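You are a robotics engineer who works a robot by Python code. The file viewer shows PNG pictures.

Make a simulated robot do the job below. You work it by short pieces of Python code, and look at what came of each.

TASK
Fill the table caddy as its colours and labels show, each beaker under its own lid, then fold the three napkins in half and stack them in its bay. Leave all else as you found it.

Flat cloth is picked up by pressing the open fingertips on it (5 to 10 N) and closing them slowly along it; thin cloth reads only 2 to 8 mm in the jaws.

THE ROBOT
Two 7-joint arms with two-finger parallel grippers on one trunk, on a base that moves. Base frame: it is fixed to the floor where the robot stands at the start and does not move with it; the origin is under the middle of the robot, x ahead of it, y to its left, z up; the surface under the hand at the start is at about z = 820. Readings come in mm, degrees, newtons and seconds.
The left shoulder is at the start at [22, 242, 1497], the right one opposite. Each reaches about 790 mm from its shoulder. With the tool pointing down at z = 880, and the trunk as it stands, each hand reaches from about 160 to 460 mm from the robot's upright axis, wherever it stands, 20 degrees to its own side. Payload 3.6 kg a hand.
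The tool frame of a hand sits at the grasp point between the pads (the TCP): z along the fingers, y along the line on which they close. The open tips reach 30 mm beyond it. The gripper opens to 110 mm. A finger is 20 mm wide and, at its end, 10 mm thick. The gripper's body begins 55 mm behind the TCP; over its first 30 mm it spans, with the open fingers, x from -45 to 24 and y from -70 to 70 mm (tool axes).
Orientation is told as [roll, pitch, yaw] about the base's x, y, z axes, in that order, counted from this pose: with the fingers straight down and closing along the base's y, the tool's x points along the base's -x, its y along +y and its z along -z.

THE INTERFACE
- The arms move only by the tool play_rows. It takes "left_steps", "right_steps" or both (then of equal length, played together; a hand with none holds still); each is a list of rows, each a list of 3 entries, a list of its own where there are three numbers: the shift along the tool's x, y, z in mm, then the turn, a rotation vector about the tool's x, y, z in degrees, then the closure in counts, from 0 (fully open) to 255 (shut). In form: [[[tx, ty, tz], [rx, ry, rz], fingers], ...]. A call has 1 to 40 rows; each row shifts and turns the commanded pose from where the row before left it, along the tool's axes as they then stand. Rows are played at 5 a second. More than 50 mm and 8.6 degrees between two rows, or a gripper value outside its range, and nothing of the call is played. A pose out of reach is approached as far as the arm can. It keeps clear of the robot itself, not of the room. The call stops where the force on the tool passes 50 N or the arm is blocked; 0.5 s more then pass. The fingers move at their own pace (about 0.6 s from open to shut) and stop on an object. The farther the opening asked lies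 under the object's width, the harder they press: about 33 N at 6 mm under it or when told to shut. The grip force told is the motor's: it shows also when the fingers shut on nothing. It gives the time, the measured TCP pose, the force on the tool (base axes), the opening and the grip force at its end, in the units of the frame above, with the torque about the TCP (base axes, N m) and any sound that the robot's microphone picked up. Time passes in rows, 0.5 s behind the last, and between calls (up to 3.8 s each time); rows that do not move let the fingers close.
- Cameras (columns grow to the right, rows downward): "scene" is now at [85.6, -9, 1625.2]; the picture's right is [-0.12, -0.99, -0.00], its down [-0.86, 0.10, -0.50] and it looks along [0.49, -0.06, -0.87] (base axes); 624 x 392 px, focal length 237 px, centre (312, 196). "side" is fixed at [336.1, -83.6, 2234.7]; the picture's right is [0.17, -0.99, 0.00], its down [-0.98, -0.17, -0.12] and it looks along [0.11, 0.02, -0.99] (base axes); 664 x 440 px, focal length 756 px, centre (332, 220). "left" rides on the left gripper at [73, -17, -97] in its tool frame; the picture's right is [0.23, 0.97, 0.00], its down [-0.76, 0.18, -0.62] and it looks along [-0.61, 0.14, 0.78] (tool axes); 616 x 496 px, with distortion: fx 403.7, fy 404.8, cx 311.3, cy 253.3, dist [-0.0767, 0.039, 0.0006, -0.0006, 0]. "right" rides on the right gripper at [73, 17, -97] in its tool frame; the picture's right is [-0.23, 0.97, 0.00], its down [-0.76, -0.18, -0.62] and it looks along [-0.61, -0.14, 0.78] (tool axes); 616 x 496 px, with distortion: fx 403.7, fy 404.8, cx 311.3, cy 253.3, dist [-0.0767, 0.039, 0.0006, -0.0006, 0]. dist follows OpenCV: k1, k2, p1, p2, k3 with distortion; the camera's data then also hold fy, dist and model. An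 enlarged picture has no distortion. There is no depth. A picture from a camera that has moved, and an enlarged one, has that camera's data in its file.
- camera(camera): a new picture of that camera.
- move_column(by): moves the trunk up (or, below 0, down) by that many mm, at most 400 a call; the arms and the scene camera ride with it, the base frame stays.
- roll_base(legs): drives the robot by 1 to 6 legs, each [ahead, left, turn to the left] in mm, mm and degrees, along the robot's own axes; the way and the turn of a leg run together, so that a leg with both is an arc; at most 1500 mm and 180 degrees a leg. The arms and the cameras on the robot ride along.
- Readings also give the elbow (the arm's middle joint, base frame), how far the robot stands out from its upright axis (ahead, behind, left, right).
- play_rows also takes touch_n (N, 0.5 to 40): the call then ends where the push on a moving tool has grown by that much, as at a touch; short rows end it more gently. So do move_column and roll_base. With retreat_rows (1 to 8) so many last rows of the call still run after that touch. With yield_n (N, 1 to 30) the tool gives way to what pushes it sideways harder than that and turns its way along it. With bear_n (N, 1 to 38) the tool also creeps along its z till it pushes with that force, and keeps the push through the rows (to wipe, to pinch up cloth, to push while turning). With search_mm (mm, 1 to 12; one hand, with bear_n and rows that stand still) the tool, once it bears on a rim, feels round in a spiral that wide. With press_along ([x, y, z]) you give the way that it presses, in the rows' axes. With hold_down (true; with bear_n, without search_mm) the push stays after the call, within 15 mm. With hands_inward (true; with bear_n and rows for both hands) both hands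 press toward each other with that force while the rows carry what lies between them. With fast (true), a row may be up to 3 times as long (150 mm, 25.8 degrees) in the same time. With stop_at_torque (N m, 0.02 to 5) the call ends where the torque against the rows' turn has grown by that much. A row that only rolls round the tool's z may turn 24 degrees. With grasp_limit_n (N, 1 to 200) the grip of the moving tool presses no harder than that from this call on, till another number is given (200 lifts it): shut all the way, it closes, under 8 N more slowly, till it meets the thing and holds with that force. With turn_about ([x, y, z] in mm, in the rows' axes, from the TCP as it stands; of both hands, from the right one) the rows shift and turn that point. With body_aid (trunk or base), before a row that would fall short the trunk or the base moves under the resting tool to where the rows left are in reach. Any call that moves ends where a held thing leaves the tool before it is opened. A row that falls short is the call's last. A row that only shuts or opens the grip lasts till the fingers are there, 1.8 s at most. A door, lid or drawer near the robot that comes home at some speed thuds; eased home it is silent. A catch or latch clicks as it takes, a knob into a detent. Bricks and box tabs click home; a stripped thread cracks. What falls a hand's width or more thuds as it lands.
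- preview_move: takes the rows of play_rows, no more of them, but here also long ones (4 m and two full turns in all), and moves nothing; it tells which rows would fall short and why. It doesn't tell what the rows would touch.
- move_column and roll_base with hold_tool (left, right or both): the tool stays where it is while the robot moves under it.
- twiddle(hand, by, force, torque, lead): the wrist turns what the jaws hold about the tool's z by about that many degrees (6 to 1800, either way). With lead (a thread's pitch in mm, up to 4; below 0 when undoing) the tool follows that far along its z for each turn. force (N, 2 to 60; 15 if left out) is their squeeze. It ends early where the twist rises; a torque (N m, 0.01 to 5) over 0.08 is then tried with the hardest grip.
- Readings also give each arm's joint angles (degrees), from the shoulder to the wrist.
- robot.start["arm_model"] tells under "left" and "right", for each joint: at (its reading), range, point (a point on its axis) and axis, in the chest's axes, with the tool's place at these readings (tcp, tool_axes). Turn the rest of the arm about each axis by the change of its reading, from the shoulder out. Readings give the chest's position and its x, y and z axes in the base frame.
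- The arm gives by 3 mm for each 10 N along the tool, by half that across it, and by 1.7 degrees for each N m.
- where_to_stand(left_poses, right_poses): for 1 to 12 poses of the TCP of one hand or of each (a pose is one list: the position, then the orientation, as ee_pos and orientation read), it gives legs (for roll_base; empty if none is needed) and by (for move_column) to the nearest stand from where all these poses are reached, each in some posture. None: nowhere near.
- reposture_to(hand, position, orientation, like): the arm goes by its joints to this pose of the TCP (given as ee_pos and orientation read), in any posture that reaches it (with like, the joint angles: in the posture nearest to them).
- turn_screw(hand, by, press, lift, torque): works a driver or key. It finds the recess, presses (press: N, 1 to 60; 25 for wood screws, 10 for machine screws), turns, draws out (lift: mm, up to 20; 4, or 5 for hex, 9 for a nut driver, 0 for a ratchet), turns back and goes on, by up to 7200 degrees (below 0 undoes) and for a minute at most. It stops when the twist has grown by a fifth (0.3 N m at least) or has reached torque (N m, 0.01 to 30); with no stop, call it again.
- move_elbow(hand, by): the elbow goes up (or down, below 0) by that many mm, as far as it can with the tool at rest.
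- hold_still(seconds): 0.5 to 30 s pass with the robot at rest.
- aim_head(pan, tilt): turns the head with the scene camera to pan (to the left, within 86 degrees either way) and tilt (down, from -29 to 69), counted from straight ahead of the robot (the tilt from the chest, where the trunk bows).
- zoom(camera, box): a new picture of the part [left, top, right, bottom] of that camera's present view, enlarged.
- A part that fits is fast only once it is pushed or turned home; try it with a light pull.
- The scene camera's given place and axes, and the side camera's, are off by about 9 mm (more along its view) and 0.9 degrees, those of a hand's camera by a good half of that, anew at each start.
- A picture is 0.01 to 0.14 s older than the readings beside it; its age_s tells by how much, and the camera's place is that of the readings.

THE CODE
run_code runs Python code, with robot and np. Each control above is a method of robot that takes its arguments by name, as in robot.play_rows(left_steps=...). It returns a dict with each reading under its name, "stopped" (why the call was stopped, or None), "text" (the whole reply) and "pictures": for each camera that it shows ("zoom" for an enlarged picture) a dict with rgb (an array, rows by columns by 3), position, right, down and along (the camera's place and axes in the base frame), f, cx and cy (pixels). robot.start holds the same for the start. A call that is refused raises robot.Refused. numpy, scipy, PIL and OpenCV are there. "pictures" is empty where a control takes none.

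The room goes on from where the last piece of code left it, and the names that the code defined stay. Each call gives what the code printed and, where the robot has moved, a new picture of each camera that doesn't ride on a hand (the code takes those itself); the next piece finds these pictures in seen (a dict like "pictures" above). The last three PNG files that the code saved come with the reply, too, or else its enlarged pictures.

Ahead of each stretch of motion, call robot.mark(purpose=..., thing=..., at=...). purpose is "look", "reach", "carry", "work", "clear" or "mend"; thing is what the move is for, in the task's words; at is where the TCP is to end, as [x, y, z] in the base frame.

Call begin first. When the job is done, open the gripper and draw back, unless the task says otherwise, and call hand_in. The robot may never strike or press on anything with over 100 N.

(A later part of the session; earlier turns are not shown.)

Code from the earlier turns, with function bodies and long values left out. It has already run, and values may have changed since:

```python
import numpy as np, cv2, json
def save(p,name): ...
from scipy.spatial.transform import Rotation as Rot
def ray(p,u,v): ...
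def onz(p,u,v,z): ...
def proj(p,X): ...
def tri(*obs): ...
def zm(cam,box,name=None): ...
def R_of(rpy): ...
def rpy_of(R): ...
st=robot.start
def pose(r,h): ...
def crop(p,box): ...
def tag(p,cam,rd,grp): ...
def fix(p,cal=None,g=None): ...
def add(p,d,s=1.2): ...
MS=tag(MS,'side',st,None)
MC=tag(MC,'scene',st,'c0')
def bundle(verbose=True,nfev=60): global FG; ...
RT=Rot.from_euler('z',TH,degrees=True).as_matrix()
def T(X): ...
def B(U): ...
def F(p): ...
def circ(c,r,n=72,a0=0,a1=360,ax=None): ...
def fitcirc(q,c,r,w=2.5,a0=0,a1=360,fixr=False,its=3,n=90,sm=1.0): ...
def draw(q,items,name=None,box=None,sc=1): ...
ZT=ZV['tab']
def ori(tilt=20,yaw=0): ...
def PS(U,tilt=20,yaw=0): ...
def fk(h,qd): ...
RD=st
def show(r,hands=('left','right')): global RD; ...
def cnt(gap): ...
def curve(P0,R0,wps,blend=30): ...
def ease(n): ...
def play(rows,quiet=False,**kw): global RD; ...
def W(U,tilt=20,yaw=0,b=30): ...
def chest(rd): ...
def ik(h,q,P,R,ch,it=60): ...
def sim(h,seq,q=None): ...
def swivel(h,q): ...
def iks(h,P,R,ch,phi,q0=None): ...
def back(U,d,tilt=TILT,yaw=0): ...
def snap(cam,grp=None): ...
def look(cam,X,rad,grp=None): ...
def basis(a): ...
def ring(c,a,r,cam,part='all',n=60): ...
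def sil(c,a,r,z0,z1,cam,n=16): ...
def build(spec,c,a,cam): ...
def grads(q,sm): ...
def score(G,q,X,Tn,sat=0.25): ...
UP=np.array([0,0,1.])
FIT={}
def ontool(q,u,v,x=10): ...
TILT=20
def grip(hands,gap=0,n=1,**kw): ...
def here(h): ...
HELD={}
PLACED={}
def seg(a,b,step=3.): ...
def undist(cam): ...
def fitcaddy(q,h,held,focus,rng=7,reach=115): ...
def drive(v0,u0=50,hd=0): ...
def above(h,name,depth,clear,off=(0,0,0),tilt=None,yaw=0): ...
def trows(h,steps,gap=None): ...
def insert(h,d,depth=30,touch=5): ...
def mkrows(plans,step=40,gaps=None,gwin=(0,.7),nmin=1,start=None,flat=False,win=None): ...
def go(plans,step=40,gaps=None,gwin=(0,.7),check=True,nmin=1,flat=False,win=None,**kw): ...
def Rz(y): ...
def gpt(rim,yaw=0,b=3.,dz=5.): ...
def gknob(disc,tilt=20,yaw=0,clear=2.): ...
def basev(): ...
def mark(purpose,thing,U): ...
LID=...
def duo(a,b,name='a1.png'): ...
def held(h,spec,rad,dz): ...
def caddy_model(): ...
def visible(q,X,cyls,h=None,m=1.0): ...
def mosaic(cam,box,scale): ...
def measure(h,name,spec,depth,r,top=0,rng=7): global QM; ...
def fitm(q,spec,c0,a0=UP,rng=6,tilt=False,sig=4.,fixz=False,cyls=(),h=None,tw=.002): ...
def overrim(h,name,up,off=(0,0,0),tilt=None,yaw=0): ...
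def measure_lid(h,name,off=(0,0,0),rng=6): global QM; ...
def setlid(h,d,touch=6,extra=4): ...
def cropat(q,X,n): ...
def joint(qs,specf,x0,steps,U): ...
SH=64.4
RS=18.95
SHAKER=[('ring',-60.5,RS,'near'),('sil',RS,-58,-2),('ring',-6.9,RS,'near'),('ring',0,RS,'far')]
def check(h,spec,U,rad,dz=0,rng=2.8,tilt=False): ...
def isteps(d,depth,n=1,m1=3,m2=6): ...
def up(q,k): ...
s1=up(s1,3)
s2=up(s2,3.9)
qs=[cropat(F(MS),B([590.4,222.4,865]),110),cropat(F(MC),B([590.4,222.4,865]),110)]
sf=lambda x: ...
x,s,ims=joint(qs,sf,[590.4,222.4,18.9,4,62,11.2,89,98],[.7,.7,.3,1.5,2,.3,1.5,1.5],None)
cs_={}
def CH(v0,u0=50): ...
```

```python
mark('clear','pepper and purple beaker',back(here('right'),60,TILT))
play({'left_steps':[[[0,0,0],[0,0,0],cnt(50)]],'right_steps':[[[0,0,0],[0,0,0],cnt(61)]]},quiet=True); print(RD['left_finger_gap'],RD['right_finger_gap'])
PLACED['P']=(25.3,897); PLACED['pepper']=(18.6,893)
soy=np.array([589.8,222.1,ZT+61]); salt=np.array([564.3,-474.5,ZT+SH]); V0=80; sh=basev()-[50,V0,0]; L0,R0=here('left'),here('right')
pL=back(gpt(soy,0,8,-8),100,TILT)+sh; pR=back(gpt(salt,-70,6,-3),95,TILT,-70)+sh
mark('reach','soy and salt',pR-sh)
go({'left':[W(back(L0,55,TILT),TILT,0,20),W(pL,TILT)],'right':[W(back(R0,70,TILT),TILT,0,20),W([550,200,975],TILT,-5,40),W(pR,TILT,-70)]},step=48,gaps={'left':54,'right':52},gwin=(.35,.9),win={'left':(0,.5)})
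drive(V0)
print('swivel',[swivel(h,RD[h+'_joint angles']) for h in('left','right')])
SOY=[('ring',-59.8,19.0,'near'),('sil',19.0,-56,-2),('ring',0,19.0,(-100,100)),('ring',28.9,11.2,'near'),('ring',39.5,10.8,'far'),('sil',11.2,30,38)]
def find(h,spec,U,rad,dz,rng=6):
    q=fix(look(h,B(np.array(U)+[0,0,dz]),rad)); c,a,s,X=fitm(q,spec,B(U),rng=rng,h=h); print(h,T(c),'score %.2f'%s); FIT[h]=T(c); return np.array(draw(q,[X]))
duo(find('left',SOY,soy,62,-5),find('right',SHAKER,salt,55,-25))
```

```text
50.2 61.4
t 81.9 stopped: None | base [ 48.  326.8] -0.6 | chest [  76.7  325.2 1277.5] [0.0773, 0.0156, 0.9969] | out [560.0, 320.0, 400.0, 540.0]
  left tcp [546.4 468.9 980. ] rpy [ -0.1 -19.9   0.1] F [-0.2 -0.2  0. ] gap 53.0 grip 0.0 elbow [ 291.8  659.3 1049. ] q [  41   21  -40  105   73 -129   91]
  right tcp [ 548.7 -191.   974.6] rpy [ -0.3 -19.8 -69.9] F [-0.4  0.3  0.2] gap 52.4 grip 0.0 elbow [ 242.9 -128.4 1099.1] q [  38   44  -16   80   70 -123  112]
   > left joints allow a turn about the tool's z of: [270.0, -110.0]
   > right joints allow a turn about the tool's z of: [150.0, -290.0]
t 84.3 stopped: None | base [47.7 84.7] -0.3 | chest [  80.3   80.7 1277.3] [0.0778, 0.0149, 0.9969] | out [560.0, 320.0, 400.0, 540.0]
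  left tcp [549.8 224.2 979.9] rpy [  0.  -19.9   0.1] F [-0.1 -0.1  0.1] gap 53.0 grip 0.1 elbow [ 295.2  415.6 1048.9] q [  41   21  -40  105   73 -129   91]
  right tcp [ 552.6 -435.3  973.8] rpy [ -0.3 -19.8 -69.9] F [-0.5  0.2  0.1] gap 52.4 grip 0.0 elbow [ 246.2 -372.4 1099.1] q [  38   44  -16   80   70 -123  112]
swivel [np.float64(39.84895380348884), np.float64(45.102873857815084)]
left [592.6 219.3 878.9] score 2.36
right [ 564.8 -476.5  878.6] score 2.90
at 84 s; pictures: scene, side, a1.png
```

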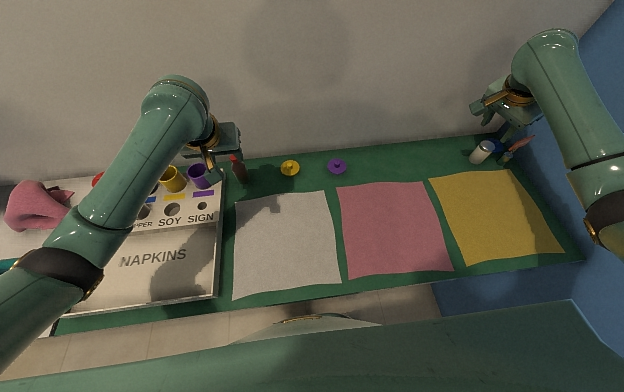

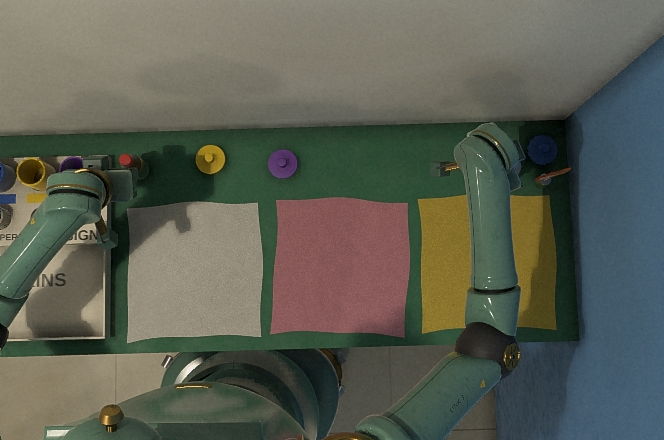

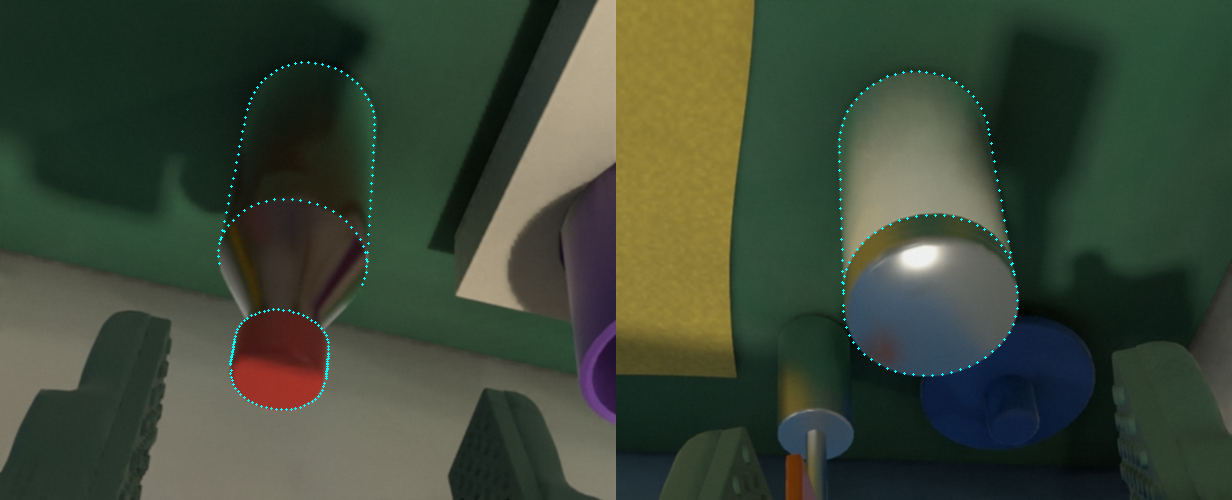

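```python
tL=gpt(FIT['left'],0,7,-7); tR=gpt(FIT['right'],-70,6,-3)
mark('reach','soy and salt',tL)
go({'left':[W(back(tL,60,TILT),TILT,0,15),W(tL,TILT)],'right':[W(back(tR,50,TILT,-70),TILT,-70,15),W(tR,TILT,-70)]},step=22)
duo(check('left',SOY,FIT['left'],62,-5),check('right',SHAKER,FIT['right'],55,-25))
if all(abs(HELD[h][0][1])<2 and abs(HELD[h][0][0]+4.5)<3 for h in('left','right')):
    r=grip(['left','right'],0,grasp_limit_n=22)
```

```text
t 86.2 stopped: None | base [47.7 85.1] -0.3 | chest [  79.7   81.8 1277.3] [0.0773, 0.0156, 0.9969] | out [570.0, 320.0, 390.0, 580.0]
  left tcp [585.5 220.3 885.7] rpy [ -0.1 -19.9   0.2] F [-0.3  0.2  0.3] gap 53.0 grip 0.1 elbow [ 292.4  397.6 1040. ] q [  40   18  -45   85   55 -102   73]
  right tcp [ 562.5 -469.9  882.5] rpy [  0.  -19.9 -70. ] F [-0.1  0.2  0.3] gap 52.4 grip 0.0 elbow [ 256.3 -357.1 1091.1] q [ 39  41 -20  59  55 -96  94]
   > left joints allow a turn about the tool's z of: [260.0, -130.0]
   > right joints allow a turn about the tool's z of: [140.0, -270.0]
left [592.8 220.3 879.6] score 1.91 in tool [-4.7  0.   8.2] lean [0. 0.]
right [ 564.8 -475.2  878.9] score 2.43 in tool [-4.3  0.4  5.3] lean [0. 0.]
t 87.4 stopped: None | base [47.8 85.1] -0.3 | chest [  79.9   82.  1277.3] [0.0773, 0.0158, 0.9969] | out [570.0, 320.0, 390.0, 580.0]
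  left tcp [585.1 220.8 885.8] rpy [ -0.1 -20.2   0.2] F [-0.1  0.   0.1] gap 37.1 grip 19.8 elbow [ 291.9  398.9 1039.1] q [  39   18  -45   86   54 -102   73]
  right tcp [ 562.9 -469.9  882.5] rpy [ -0.1 -19.9 -70. ] F [ 1.2 -0.3  1.3] gap 37.2 grip 19.5 elbow [ 256.6 -355.9 1091. ] q [ 39  41 -20  59  55 -95  94]
   > left joints allow a turn about the tool's z of: [260.0, -130.0]
   > right joints allow a turn about the tool's z of: [140.0, -270.0]
at 87 s; pictures: scene, side, a1.png
```

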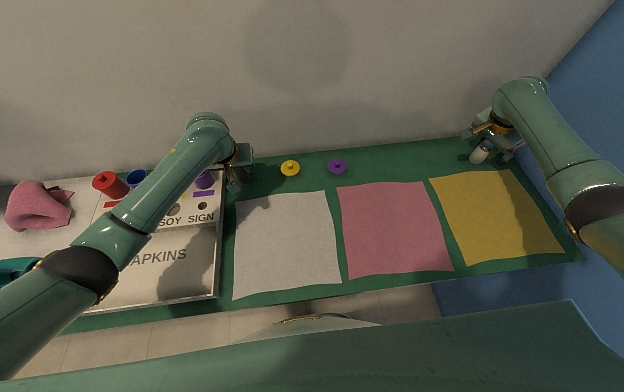

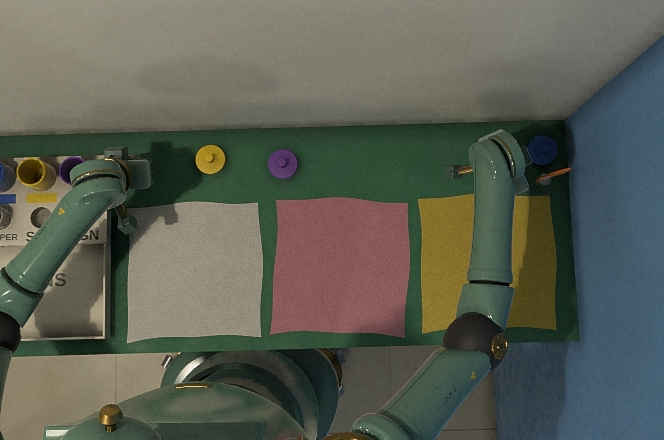

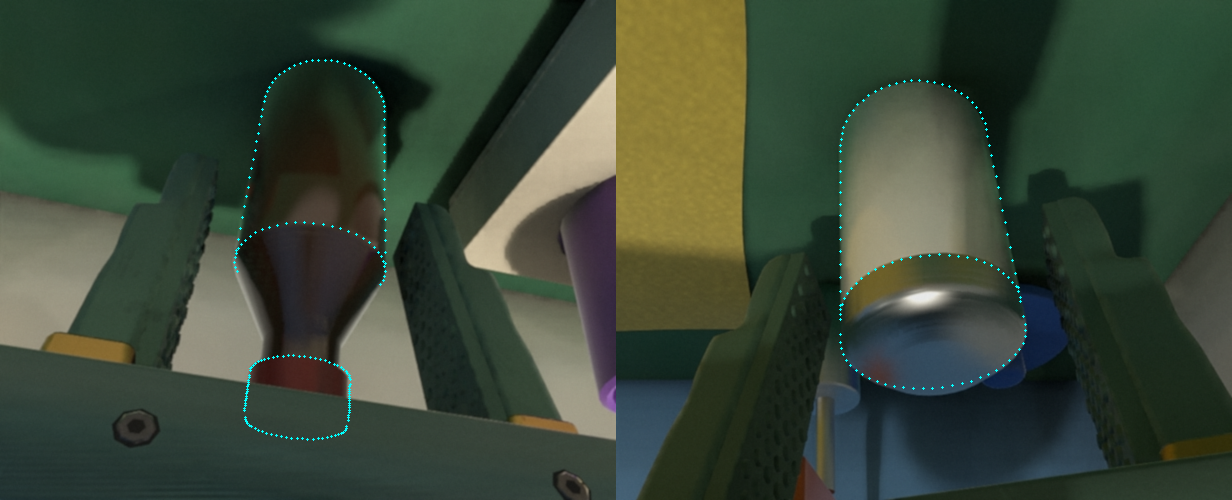

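```python
SHAKER_H=[('ring',-60.5,RS,'near'),('sil',RS,-58,-2),('ring',-6.9,RS,'near'),('ring',-.3,RS,(-60,60))]
SOY_H=[('ring',-59.8,19.0,'near'),('sil',19.0,-56,-2),('ring',0,19.0,(-100,100)),('ring',28.9,11.2,'near')]
V0=440; sh=np.array([50,V0,0])-basev(); L0,R0=here('left'),here('right')
mark('carry','soy and salt',[493,395,965])
go({'left':[W(L0+[-5,0,60],TILT,0,35),W(np.array([493,393,965])-sh,TILT)],'right':[W(R0+[-3,12,70],TILT,-68,45),W(np.array([500,190,985])-sh,TILT)]},step=46,win={'left':(0,.7)})
drive(V0)
duo(held('left',SOY_H,62,-15),held('right',SHAKER_H,55,-25),'a2.png')
tl=above('left','soy',61,8,(2,-3.5,2.5))
mark('carry','soy',tl)
go({'left':[W(tl+[0,0,25],TILT,0,12),W(tl,TILT)]},step=28)
dl=measure('left','soy',SOY_H,61,19,top=15)
```

```text
t 90.8 stopped: None | base [47.8 85.1] -0.3 | chest [  79.8   81.8 1277.3] [0.0774, 0.0155, 0.9969] | out [470.0, 320.0, 300.0, 500.0]
  left tcp [490.5  37.8 965.8] rpy [  0.  -19.7   0. ] F [-0.  -0.1 -0.9] gap 37.1 grip 19.0 elbow [ 289.9  268.4 1032.9] q [  39   -6  -52   94   61 -138  107]
  right tcp [ 496.3 -165.5  984.3] rpy [ -0.1 -20.   -0.1] F [-0.1 -0.3 -0.6] gap 37.2 grip 19.6 elbow [ 229.2 -345.2 1061.1] q [  30   39  -31  120   80 -125   86]
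   > left joints allow a turn about the tool's z of: [290.0, -40.0]
   > right joints allow a turn about the tool's z of: [90.0, -260.0]
t 93.4 stopped: None | base [ 54.5 441.1] 0.3 | chest [  79.9  441.3 1277.4] [0.0774, 0.0157, 0.9969] | out [470.0, 320.0, 300.0, 500.0]
  left tcp [490.8 402.6 965.9] rpy [  0.1 -19.7   0.7] F [-0.2 -0.1 -1. ] gap 37.1 grip 19.7 elbow [ 288.   630.4 1033. ] q [  39   -6  -52   94   61 -138  107]
  right tcp [499.3 199.2 983.9] rpy [ -0.1 -20.    0.6] F [-0.4 -0.2 -0.7] gap 37.2 grip 19.4 elbow [ 234.4   16.5 1061.2] q [  30   39  -31  120   80 -125   86]
left [499.  402.8 959.2] score 2.81 in tool [-5.4  0.1  9. ] lean [ 1.  -0.2]
right [504.1 199.9 980.9] score 2.24 in tool [-3.5  0.6  4.4] lean [-0.5  0.4]
t 94.2 stopped: None | base [ 54.5 440.8] 0.3 | chest [  79.8  441.8 1277.5] [0.0771, 0.0164, 0.9969] | out [470.0, 320.0, 300.0, 500.0]
  left tcp [493.9 394.6 923.9] rpy [  0.  -20.1   0. ] F [-0.1  0.1 -0.9] gap 37.1 grip 19.6 elbow [ 288.8  638.5 1031.9] q [  40   -4  -58   88   54 -123  102]
   > left joints allow a turn about the tool's z of: [290.0, -50.0]
left soy held score 2.25 in tool [-3.5 -0.6  4.7] | caddy score 3.08 n 361 socket [501.8 394.9 847. ] rot [0.2 0.5 0.4] | foot->socket [  2.4   0.3 -12.8] lean vs caddy [-1.1 -0.3]
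at 94 s; pictures: scene, side, a2.png, a1.png
```

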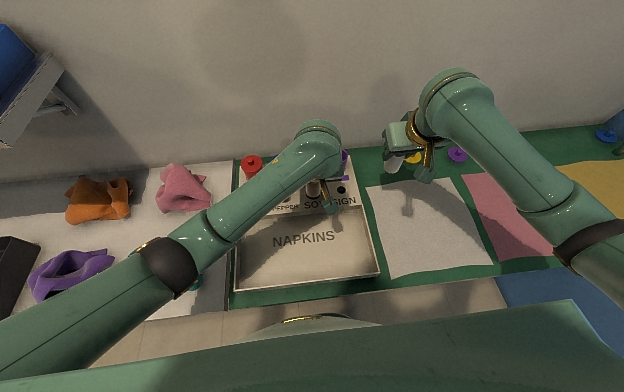

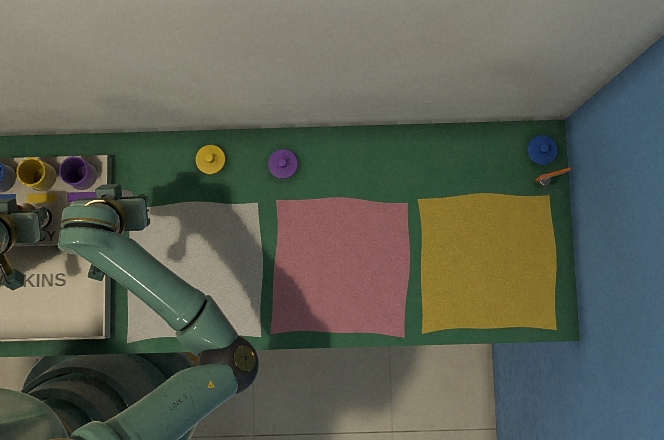

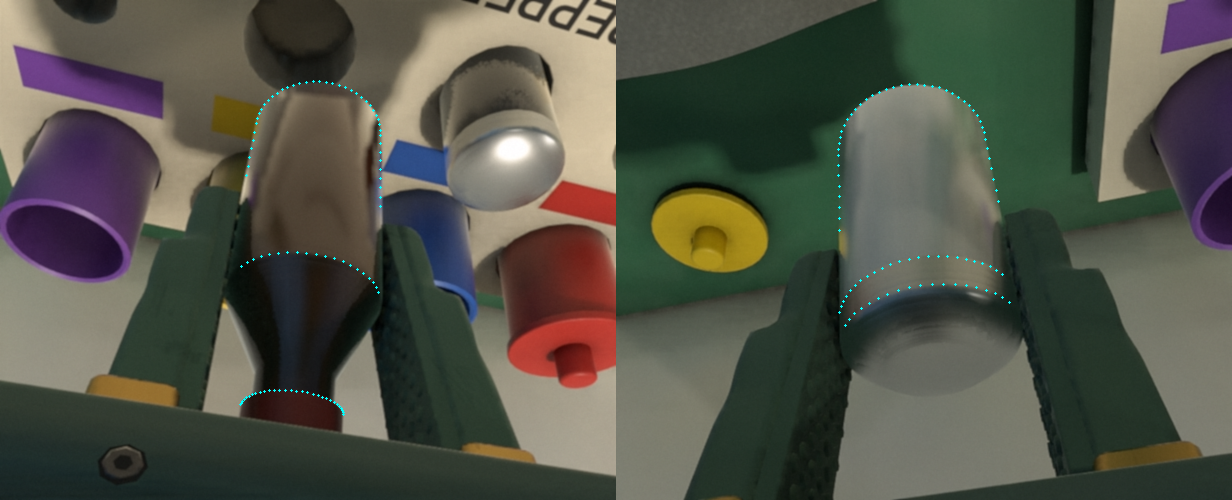

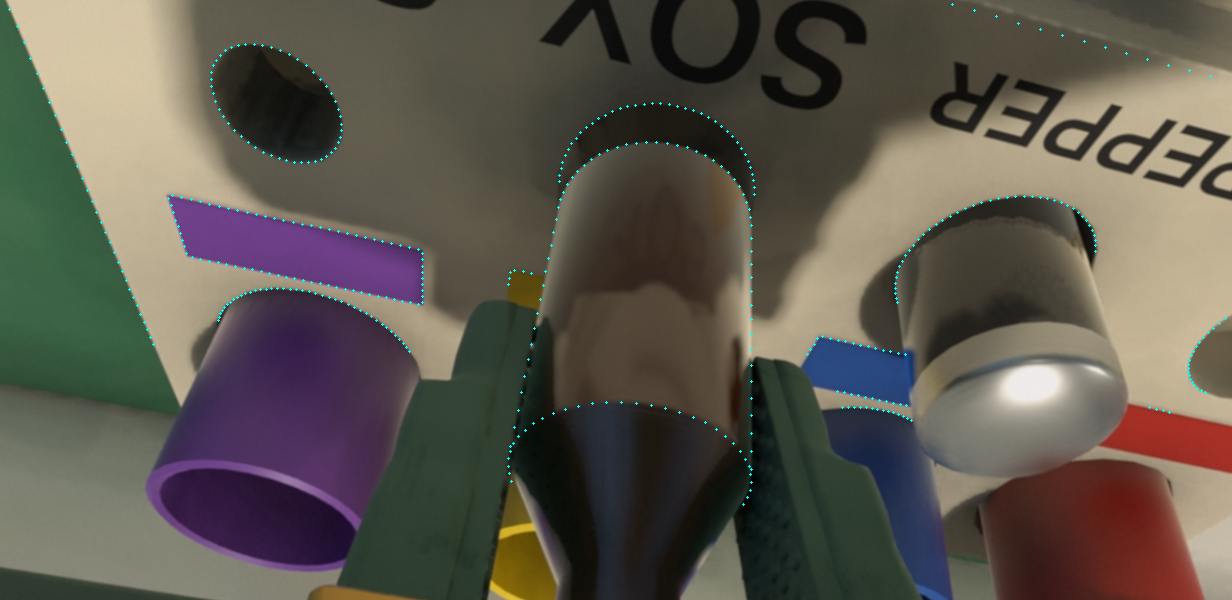

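```python
d=np.array([1.2,0.1,-9.0]); mark('carry','soy',here('left')+d+[0,0,-23])
s=insert('left',d,depth=28,touch=6); print('torque',T(RD['left_torque'])*1000)
save(snap('left'),'a1.png')
```

```text
t 96.9 stopped: stopped in row 10 (left hand): the force on the tool changed by as much as was asked; the commanded pose now lies on the row's line, as far along as the tool got | base [ 54.5 440.8] 0.3 | chest [  79.7  441.9 1277.3] [0.077, 0.0166, 0.9969] | out [470.0, 320.0, 300.0, 500.0]
  left tcp [495.8 394.2 890.6] rpy [  0.1 -20.1   0. ] F [-0.1  0.1 -0.8] gap 37.1 grip 19.2 elbow [ 286.6  643.  1030.1] q [  39   -3  -61   83   49 -114   98]
   > left joints allow a turn about the tool's z of: [290.0, -50.0]
   > stopped in row 10 (left hand): the force on the tool changed by as much as was asked; the commanded pose now lies on the row's line, as far along as the tool got
sunk below the rim by 24.3 side shift [ 0.7 -0.5]
torque [-7.7 11.8 10. ]
at 97 s; pictures: scene, side, a1.png
```

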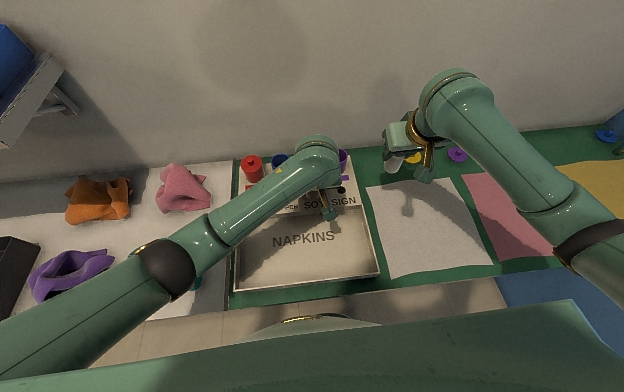

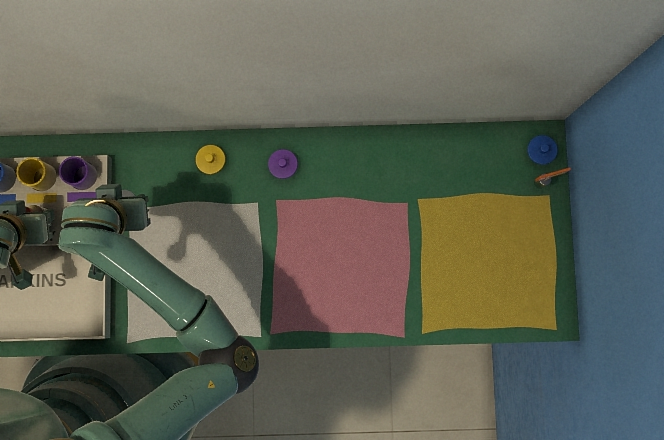

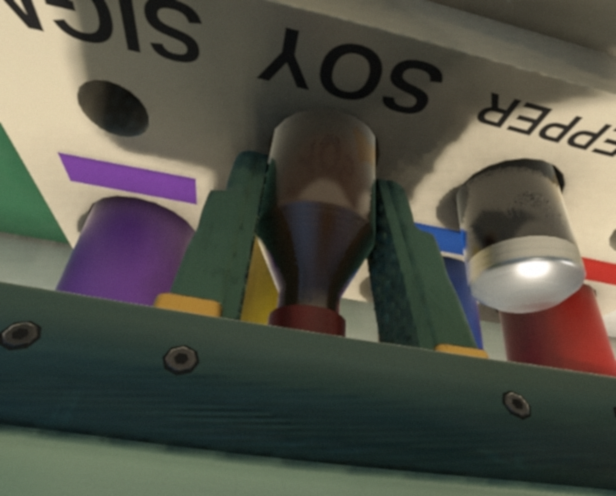

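```python
mark('clear','soy',[500,735,975])
grip(['left'],50,quiet=True); print('gap',RD['left_finger_gap']); PLACED['soy']=(18.6,924)
HELD['right']=(np.array([-4.0,.5,5.0]),ori(TILT).T@UP)
L0=here('left'); tr=above('right','salt',SH,8,(-1.5,-5.5,0))
mark('carry','salt',tr)
go({'left':[W(back(L0,95,TILT),TILT,0,25),W([510,730,970],TILT)],'right':[W([495,330,1004],TILT,0,20),W([494,tr[1]-45,1004],TILT,0,35),W(tr+[0,0,45],TILT,0,20),W(tr,TILT)]},step=45,win={'left':(0,.72),'right':(.15,1)},gaps={'left':34},gwin=(.4,.8))
dr=measure('right','salt',SHAKER_H,SH,19,top=6)
```

```text
gap 50.0
t 101.2 stopped: None | base [ 54.5 440.8] 0.3 | chest [  79.7  442.3 1277.8] [0.0768, 0.0169, 0.9969] | out [480.0, 320.0, 480.0, 300.0]
  left tcp [509.9 730.6 969.2] rpy [ -0.3 -19.9   0. ] F [-0.2 -0.1  0.1] gap 33.0 grip 0.0 elbow [ 206.2  845.8 1031.1] q [  23   32  -17  115   75 -125   71]
  right tcp [493.1 545.1 921.6] rpy [  0.1 -20.3   0. ] F [-0.6 -0.2 -0.4] gap 37.2 grip 19.5 elbow [ 325.1  275.2 1071. ] q [  50   -8  -70   77   59 -115  109]
   > left joints allow a turn about the tool's z of: [250.0, -130.0]
   > right joints allow a turn about the tool's z of: [70.0, -290.0]
right salt held score 2.60 in tool [-2.8  1.2  3. ] | caddy score 2.71 n 191 socket [497.8 544.4 847.2] rot [0.3 0.3 0.1] | foot->socket [-0.3 -1.2 -8.2] lean vs caddy [-1.5  0.8]
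at 101 s; pictures: scene, side, a1.png
```

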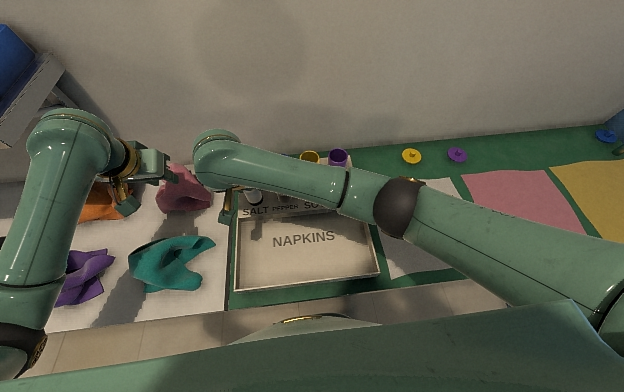

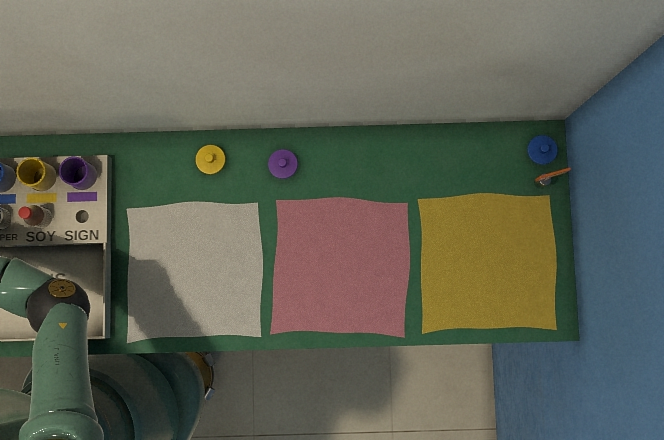

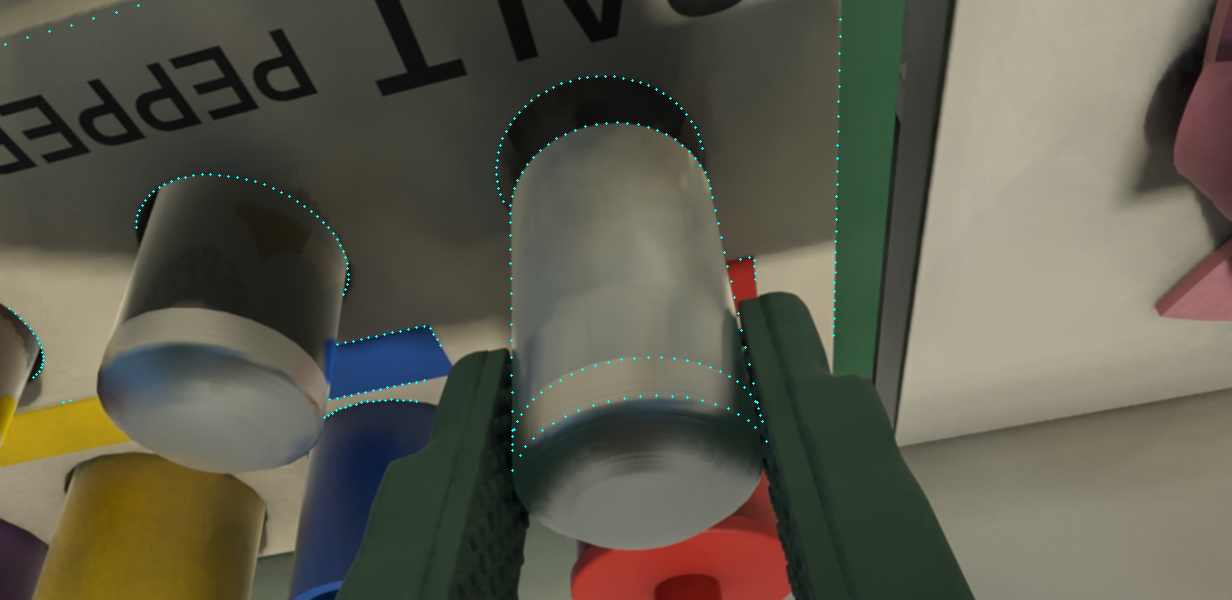

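```python
d=np.array([-0.6,-1.3,-7.6]); mark('carry','salt',here('right')+d+[0,0,-23])
s=insert('right',d,depth=28,touch=6); print('torque',T(RD['right_torque'])*1000)
save(snap('right'),'a1.png')
for U,v0,t,y in [([541,-530,925],40,15,-76),([541,-505,1010],40,15,-76),([499,335,935],640,15,-90),([499,335,935],680,15,-90),([499,335,935],680,10,-90),([499,335,935],680,5,-90),([499,335,965],680,5,-90),([499,335,965],680,10,-90),([499,335,935],720,10,-90),([499,335,965],720,10,-90)]:
    for phi in(50,):
        q,e,el=iks('right',B(U),ori(t,y),CH(v0),phi,[40,30,-30,80,60,-100,100]); print(U,v0,t,y,np.round(q).astype(int),'%.1f'%e,el)
```

```text
t 103.9 stopped: stopped in row 10 (right hand): the force on the tool changed by as much as was asked; the commanded pose now lies on the row's line, as far along as the tool got | base [ 54.5 440.8] 0.3 | chest [  79.5  442.2 1277.8] [0.0766, 0.0167, 0.9969] | out [480.0, 320.0, 480.0, 300.0]
  right tcp [491.9 543.5 890.7] rpy [  0.1 -20.3   0.1] F [-0.4 -0.4 -0.5] gap 37.2 grip 19.5 elbow [ 319.8  273.5 1063.9] q [  49   -8  -72   74   55 -108  106]
   > right joints allow a turn about the tool's z of: [70.0, -290.0]
   > stopped in row 10 (right hand): the force on the tool changed by as much as was asked; the commanded pose now lies on the row's line, as far along as the tool got
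sunk below the rim by 23.3 side shift [-0.6 -0.3]
torque [ 56.7 -22.1  20. ]
[541, -530, 925] 40 15 -76 [  39   47  -19   63   69 -106  102] 0.0 [ 245.7 -423.6 1111. ]
[541, -505, 1010] 40 15 -76 [  43   51  -19   76   84 -127  118] 0.0 [ 246.4 -438.7 1134.5]
[499, 335, 935] 640 15 -90 [  26    0    3  100   56 -164  153] 4.4 [236.4 397.2 994.2]
[499, 335, 935] 680 15 -90 [  35   40  -33   98   91 -141  172] 5.4 [ 244.7  251.1 1071.7]
[499, 335, 935] 680 10 -90 [  33   40  -29   99   93 -140  170] 0.0 [ 240.2  249.6 1069.8]
[499, 335, 935] 680 5 -90 [  33   41  -27   98   95 -135  166] 0.0 [ 235.5  244.  1071.8]
[499, 335, 965] 680 5 -90 [  35  -12   28  100   42 -164  127] 3.7 [ 277.9  487.8 1023.7]
[499, 335, 965] 680 10 -90 [  32   -9   21  101   44 -164  132] 3.5 [ 266.6  474.5 1013.8]
[499, 335, 935] 720 10 -90 [  31   42  -24   96   91 -137  162] 0.0 [ 228.4  277.6 1073.4]
[499, 335, 965] 720 10 -90 [  34   44  -24   99   99 -145  169] 0.0 [ 234.8  271.9 1083.6]
at 104 s; pictures: scene, side, a1.png
```

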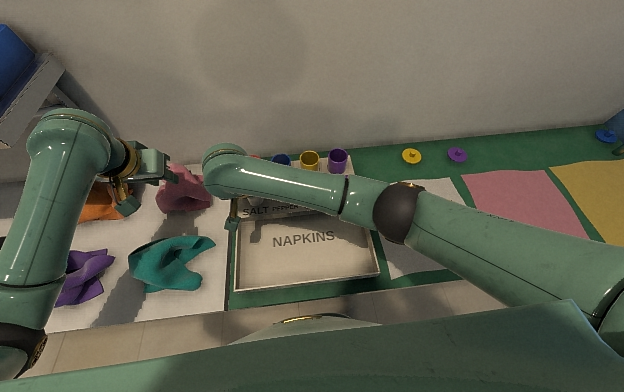

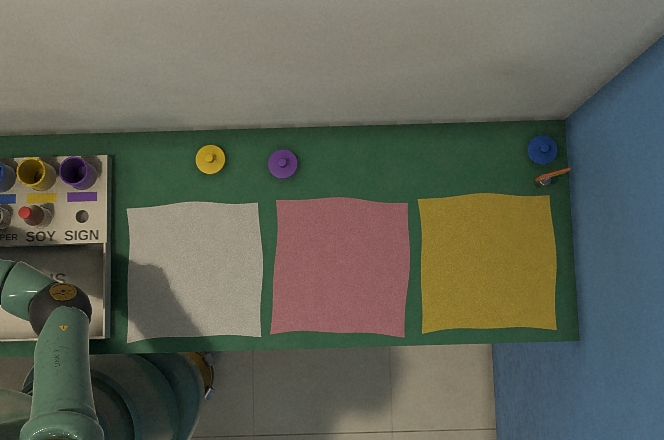

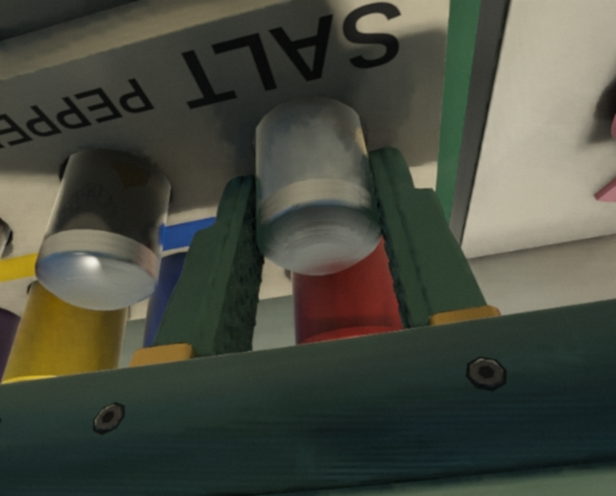

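```python
zs=tag(zm('scene',[0,0,200,160],'a1.png'),'scene',RD,None); qs_=fix(zs)
print('cam',T(qs_['position']))
def onu(q,u,v,U):
    o,d=ray(q,u,v); o=T(o); d=T(d); return o+d*(U-o[0])/d[0]
def follow(h,q,seq):
    for U,t,y,ch in seq:
        q,e,el=ik(h,q,B(U),ori(t,y),ch)
    return q,e,el
q0,_,_=iks('right',B([541,-530,925]),ori(10,-76),CH(40),47,[40,30,-30,80,60,-100,100])
for t in(5,10,15):
  for v0 in(640,680,720,760):
    q=q0
    for a in np.linspace(0,1,10):
        q,e,el=ik('right',q,B([541-42*a,-570+(570+328-v0)*a,925+30*min(1,3*a)]),ori(t,-76-14*a),CH(0))
    print(t,v0,np.round(q).astype(int),round(e,1),el,round(swivel('right',q)))
q=F(MS); P,R=pose(st,'right')
for uv,z in(((1947,1100),971+60),((1965,965),971+85),((1895,1060),971+45)):
    print(R.T@(onz(q,*uv,z)-P))
```

```text
cam [ 176.8  432.  1396.4]
5 640 [  45   47  -46  101  101 -127  172] 8.1 [ 260.3 -456.5 1115.4] 63
5 680 [  35   44  -28   99  100 -138  169] 0.0 [ 238.6 -446.9 1085.1] 52
5 720 [  33   46  -23   97   98 -135  161] 0.0 [ 227.2 -458.3 1089.7] 52
5 760 [  31   48  -19   93   96 -132  152] 0.0 [ 218.6 -467.5 1094.9] 52
10 640 [  57   51  -65  102  101 -120  172] 21.4 [ 278.8 -466.5 1153.7] 75
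10 680 [  38   45  -34  100   99 -139  172] 2.8 [ 245.4 -449.5 1093.2] 56
10 720 [  33   45  -25   98   96 -139  165] 0.0 [ 231.1 -453.2 1086.5] 52
10 760 [  31   47  -21   94   93 -135  156] 0.0 [ 221.4 -463.4 1091.8] 52
15 640 [  72   51  -85  102  101 -113  172] 35.7 [ 300.6 -466.1 1194.3] 88
15 680 [  47   50  -50  101   98 -132  172] 17.2 [ 259.3 -464.4 1125.6] 67
15 720 [  33   43  -26   99   94 -145  169] 0.0 [ 234.7 -445.6 1080.9] 51
15 760 [  32   46  -22   95   90 -139  159] 0.0 [ 224.2 -457.1 1086.2] 51
[ 20.2  55.  -60.1]
[-22.1  57.9 -85.3]
[ 10.7  72.5 -45.2]
at 104 s; pictures: a1.png
```

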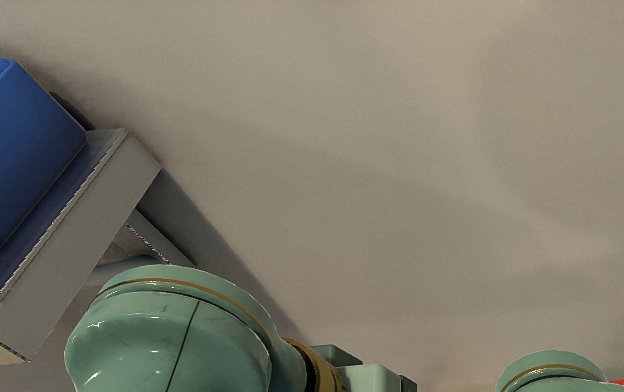

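```python
a=onu(qs_,126,128,664); b=onu(qs_,162,167,664); print('wall corners',a,b)
def onzT(q,u,v,z): return T(onz(q,u,v,z))
print('front bottom',onzT(qs_,30,362,b[2]),'front top',onzT(qs_,0,298,a[2]),'bracket',onu(qs_,197,266,664))
```

```text
wall corners [ 664.   846.4 1158.9] [ 664.   846.8 1129.4]
front bottom [ 465.3  848.3 1129.4] front top [ 487.6  844.7 1158.9] bracket [ 664.   893.6 1040.3]
at 104 s; pictures: none, as the robot has not moved
```

```python
mark('clear','salt',back(here('right'),70,TILT))
grip(['right'],50,quiet=True); print('gap',RD['right_finger_gap']); PLACED['salt']=(18.6,893)
ST=8; SY=-76.3
sign=np.array([542.3,-542.5,857.4])     # top of the sign's foot
def gsign(c): return np.array(c)+[0,0,61.5]+Rz(SY)@[-2.,0,0]
lP=np.array([591.1,-54.4,830.7]); V0=30; sh=basev()-[50,V0,0]; R0=here('right')
pL=back(gknob(lP,TILT,-30),100,TILT,-30)+sh; pR=back(gsign(sign),65,ST,SY)+sh+[0,12,0]
mark('reach','purple lid and sign',pR-sh)
go({'left':[W(pL,TILT,-30)],'right':[W(back(R0,90,TILT),TILT,0,25),W([510,330,985],TILT,0,60),W(pR,ST,SY)]},step=49,gaps={'left':34,'right':26},gwin=(.35,.9),win={'left':(.25,.95)})
drive(V0)
print('swivel',[swivel(h,RD[h+'_joint angles']) for h in('left','right')])
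def build(spec,c,a,cam):
    o=[]
    for s in spec:
        if s[0]=='ring': o.append(ring(c+s[1]*a,a,s[2],cam,s[3]))
        elif s[0]=='sil': o.append(sil(c,a,s[1],s[2],s[3],cam))
        else:
            e1,e2,aa=basis(a); M=np.stack([e1,e2,aa],1)@Rz(s[3]); X,Tn=seg(s[1],s[2],2.); o.append((c+X@M.T,Tn@M.T))
    return np.vstack([x[0] for x in o]),np.vstack([x[1] for x in o])
def SIGN(yaw,card=True):
    s=[('ring',0,10.75,'all'),('sil',10.85,-37,-2),('ring',-39.7,10.8,'near')]
    if card:
        for x in(-1.85,1.85): s+=[('seg',[x,27.5,30.5],[x,27.5,66.5],yaw),('seg',[x,27.5,66.9],[x,-27.5,66.9],yaw)]
    return s
duo(find('left',LID,lP,36,3),find('right',SIGN(13.7),sign,62,12))
save(snap('right'),'a2.png')
```

```text
gap 50.2
t 109.1 stopped: None | base [ 54.5 440.8] 0.3 | chest [  79.7  441.8 1277.6] [0.077, 0.0165, 0.9969] | out [550.0, 320.0, 300.0, 590.0]
  left tcp [557.7 377.6 957.7] rpy [  0.1 -19.7 -29.9] F [-0.2  0.2  0.1] gap 33.0 grip 0.0 elbow [ 320.2  622.6 1065.1] q [  47   -8  -48   76   57 -111   57]
  right tcp [ 542.9 -108.6  985. ] rpy [ -0.4  -7.9 -76.3] F [-0.5  0.2  0.2] gap 26.2 grip 0.0 elbow [ 254.   -35.7 1139.1] q [  44   51  -21   68   87 -122  112]
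   > left joints allow a turn about the tool's z of: [240.0, -60.0]
   > right joints allow a turn about the tool's z of: [60.0, -280.0]
t 112.6 stopped: None | base [49.2 36.6] 0.1 | chest [  76.    36.4 1277.5] [0.0771, 0.0159, 0.9969] | out [550.0, 320.0, 300.0, 590.0]
  left tcp [553.9 -28.5 957.3] rpy [  0.1 -19.7 -30.1] F [-0.1 -0.1  0.1] gap 33.0 grip 0.2 elbow [ 316.2  218.  1064. ] q [  47   -8  -48   76   57 -111   57]
  right tcp [ 537.4 -515.3  984.8] rpy [ -0.4  -7.9 -76.5] F [-0.4  0.4  0. ] gap 26.2 grip 0.1 elbow [ 248. -441. 1139.] q [  44   51  -21   68   87 -122  112]
swivel [np.float64(30.07210178717727), np.float64(50.950473333807714)]
left [593.  -53.4 831.7] score 2.12
right [ 542.7 -544.8  853. ] score 2.40
at 113 s; pictures: scene, side, a1.png, a2.png
```

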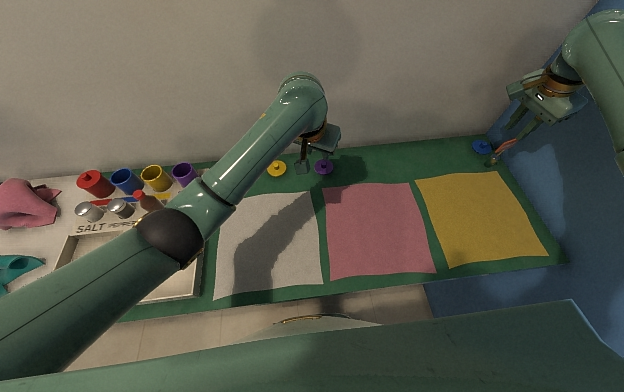

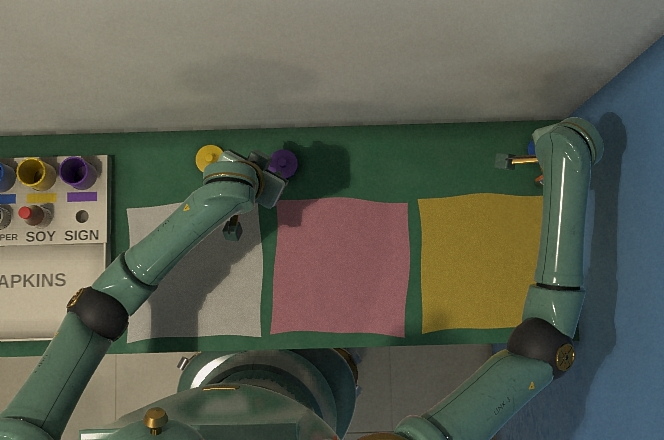

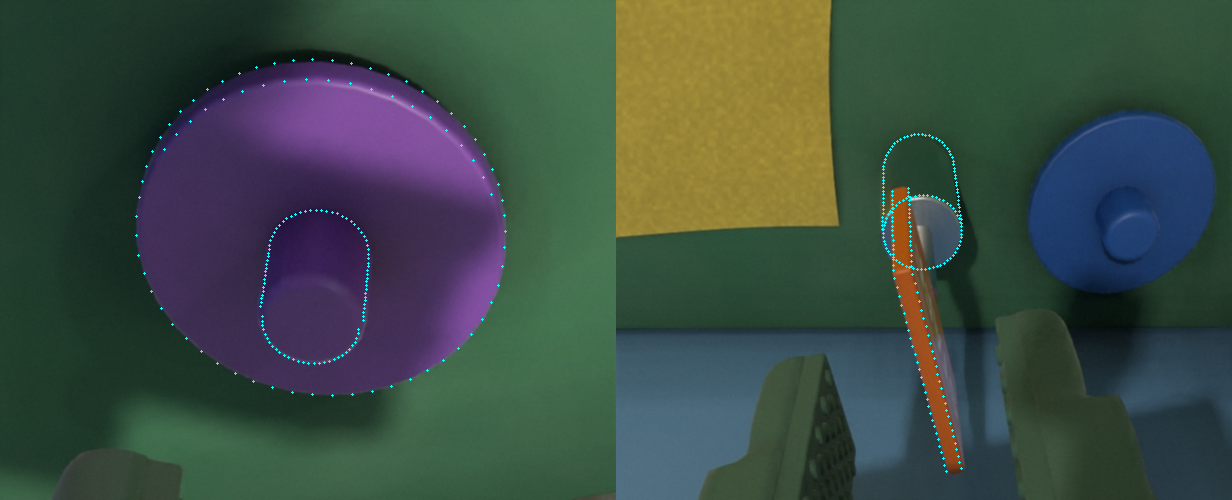

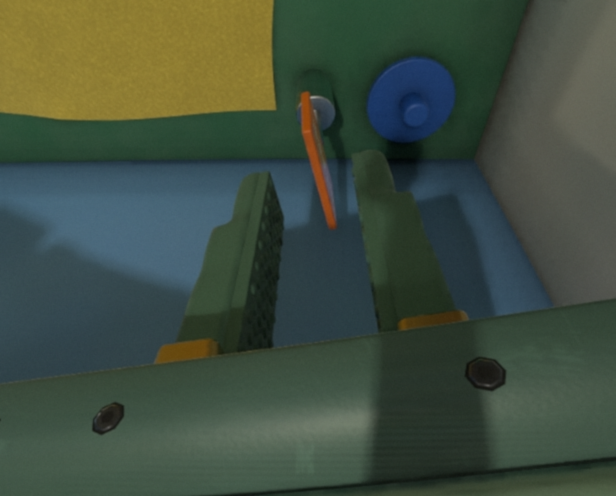

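```python
tL=gknob(FIT['left'],TILT,-30,2.5); tR=gsign(FIT['right']+[0,.5,1.])
mark('reach','purple lid and sign',tR)
go({'left':[W(back(tL,50,TILT,-30),TILT,-30,15),W(tL,TILT,-30)],'right':[W(back(tR,40,ST,SY),ST,SY,12),W(tR,ST,SY)]},step=22)
duo(check('left',LID,FIT['left'],36,3),check('right',SIGN(13.7),FIT['right'],58,12))
```

```text
t 114.5 stopped: None | base [49.3 36.8] 0.2 | chest [  76.1   37.1 1277.8] [0.0771, 0.0162, 0.9969] | out [570.0, 320.0, 310.0, 620.0]
  left tcp [585.  -48.4 866. ] rpy [ -0.1 -20.1 -30. ] F [-0.3 -0.   0.3] gap 33.0 grip 0.1 elbow [ 322.7  185.  1082.9] q [ 51 -14 -54  47  46 -81  41]
  right tcp [ 542.4 -541.3  915.9] rpy [  0.   -8.  -76.4] F [-0.1  0.3  0.4] gap 26.2 grip 0.0 elbow [ 262.  -423.6 1126.1] q [  45   47  -22   52   75 -104   95]
   > left joints allow a turn about the tool's z of: [220.0, -80.0]
   > right joints allow a turn about the tool's z of: [80.0, -260.0]
left [594.  -53.7 831.3] score 2.22 in tool [ 2.1  0.  36.2] lean [0. 0.]
right [ 543.  -545.   851.4] score 2.31 in tool [ 5.2 -0.2 64.4] lean [0. 0.]
at 114 s; pictures: scene, side, a1.png
```

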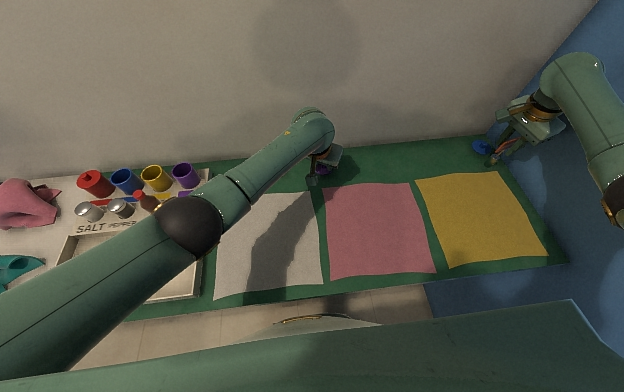

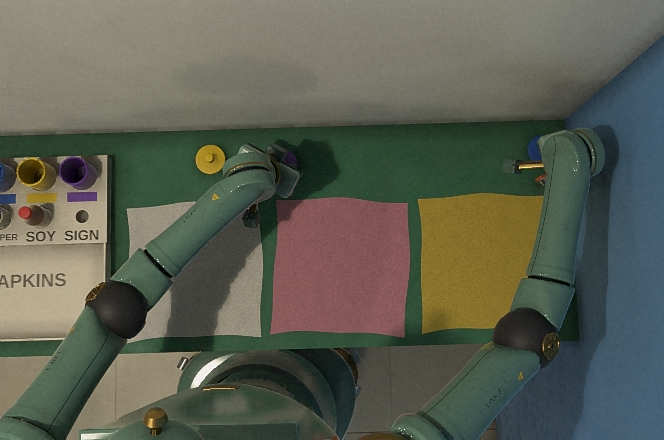

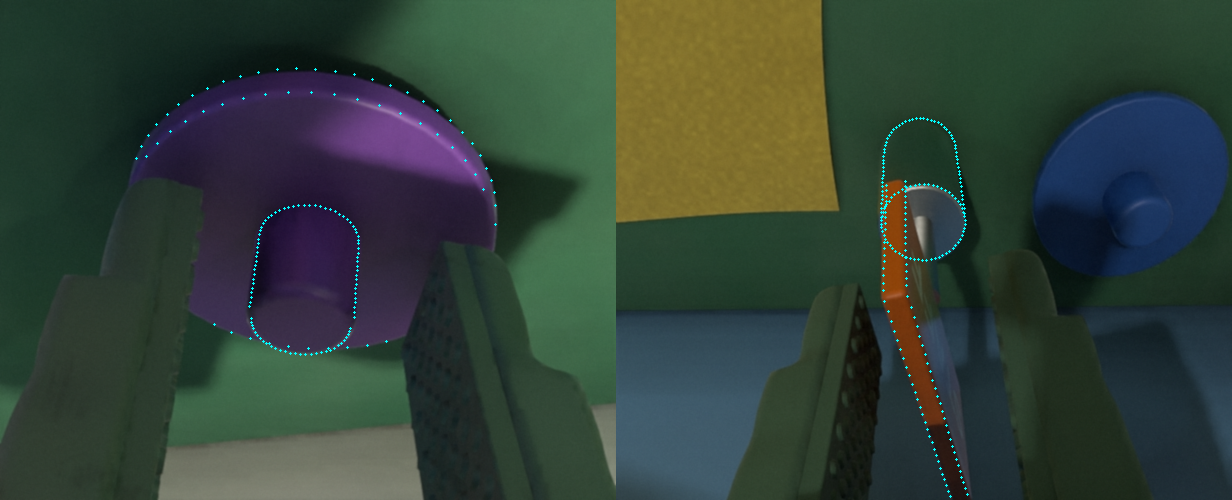

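```python
ql=fix(look('right',B([604,-550,830]),36)); cl,a,s,X=fitm(ql,LID,B([604,-550,828]),rng=3.5,h='right'); print('blue lid',T(cl),s); i1=np.array(draw(ql,[X]))
pred=T(cl)+(sign-np.array([603.9,-548.9,830.7])); print('sign from lid',pred)
qg=fix(look('right',B(pred+[0,0,-10]),24))
o,d=ray(qg,*proj(qg,B(pred)))
for r_ in(10.4,10.6,10.8,11.0):
    c,a,s,X=fitm(qg,[('ring',0,r_,(-50,200)),('sil',r_+.05,-37,-2)],B(pred),rng=2.1,sig=20); print(r_,T(c),round(s,2))
duo(i1,np.array(draw(qg,[X])))
save(qg,'a2.png')
```

```text
blue lid [ 603.6 -549.5  827.8] 2.0231304057358086
sign from lid [ 542.  -543.1  854.5]
10.4 [ 542.9 -544.6  853.7] 2.28
10.6 [ 543.  -546.2  851. ] 2.29
10.8 [ 543.1 -547.8  848.3] 2.31
11.0 [ 543.1 -549.1  844.2] 2.31
at 114 s; pictures: a1.png, a2.png
```

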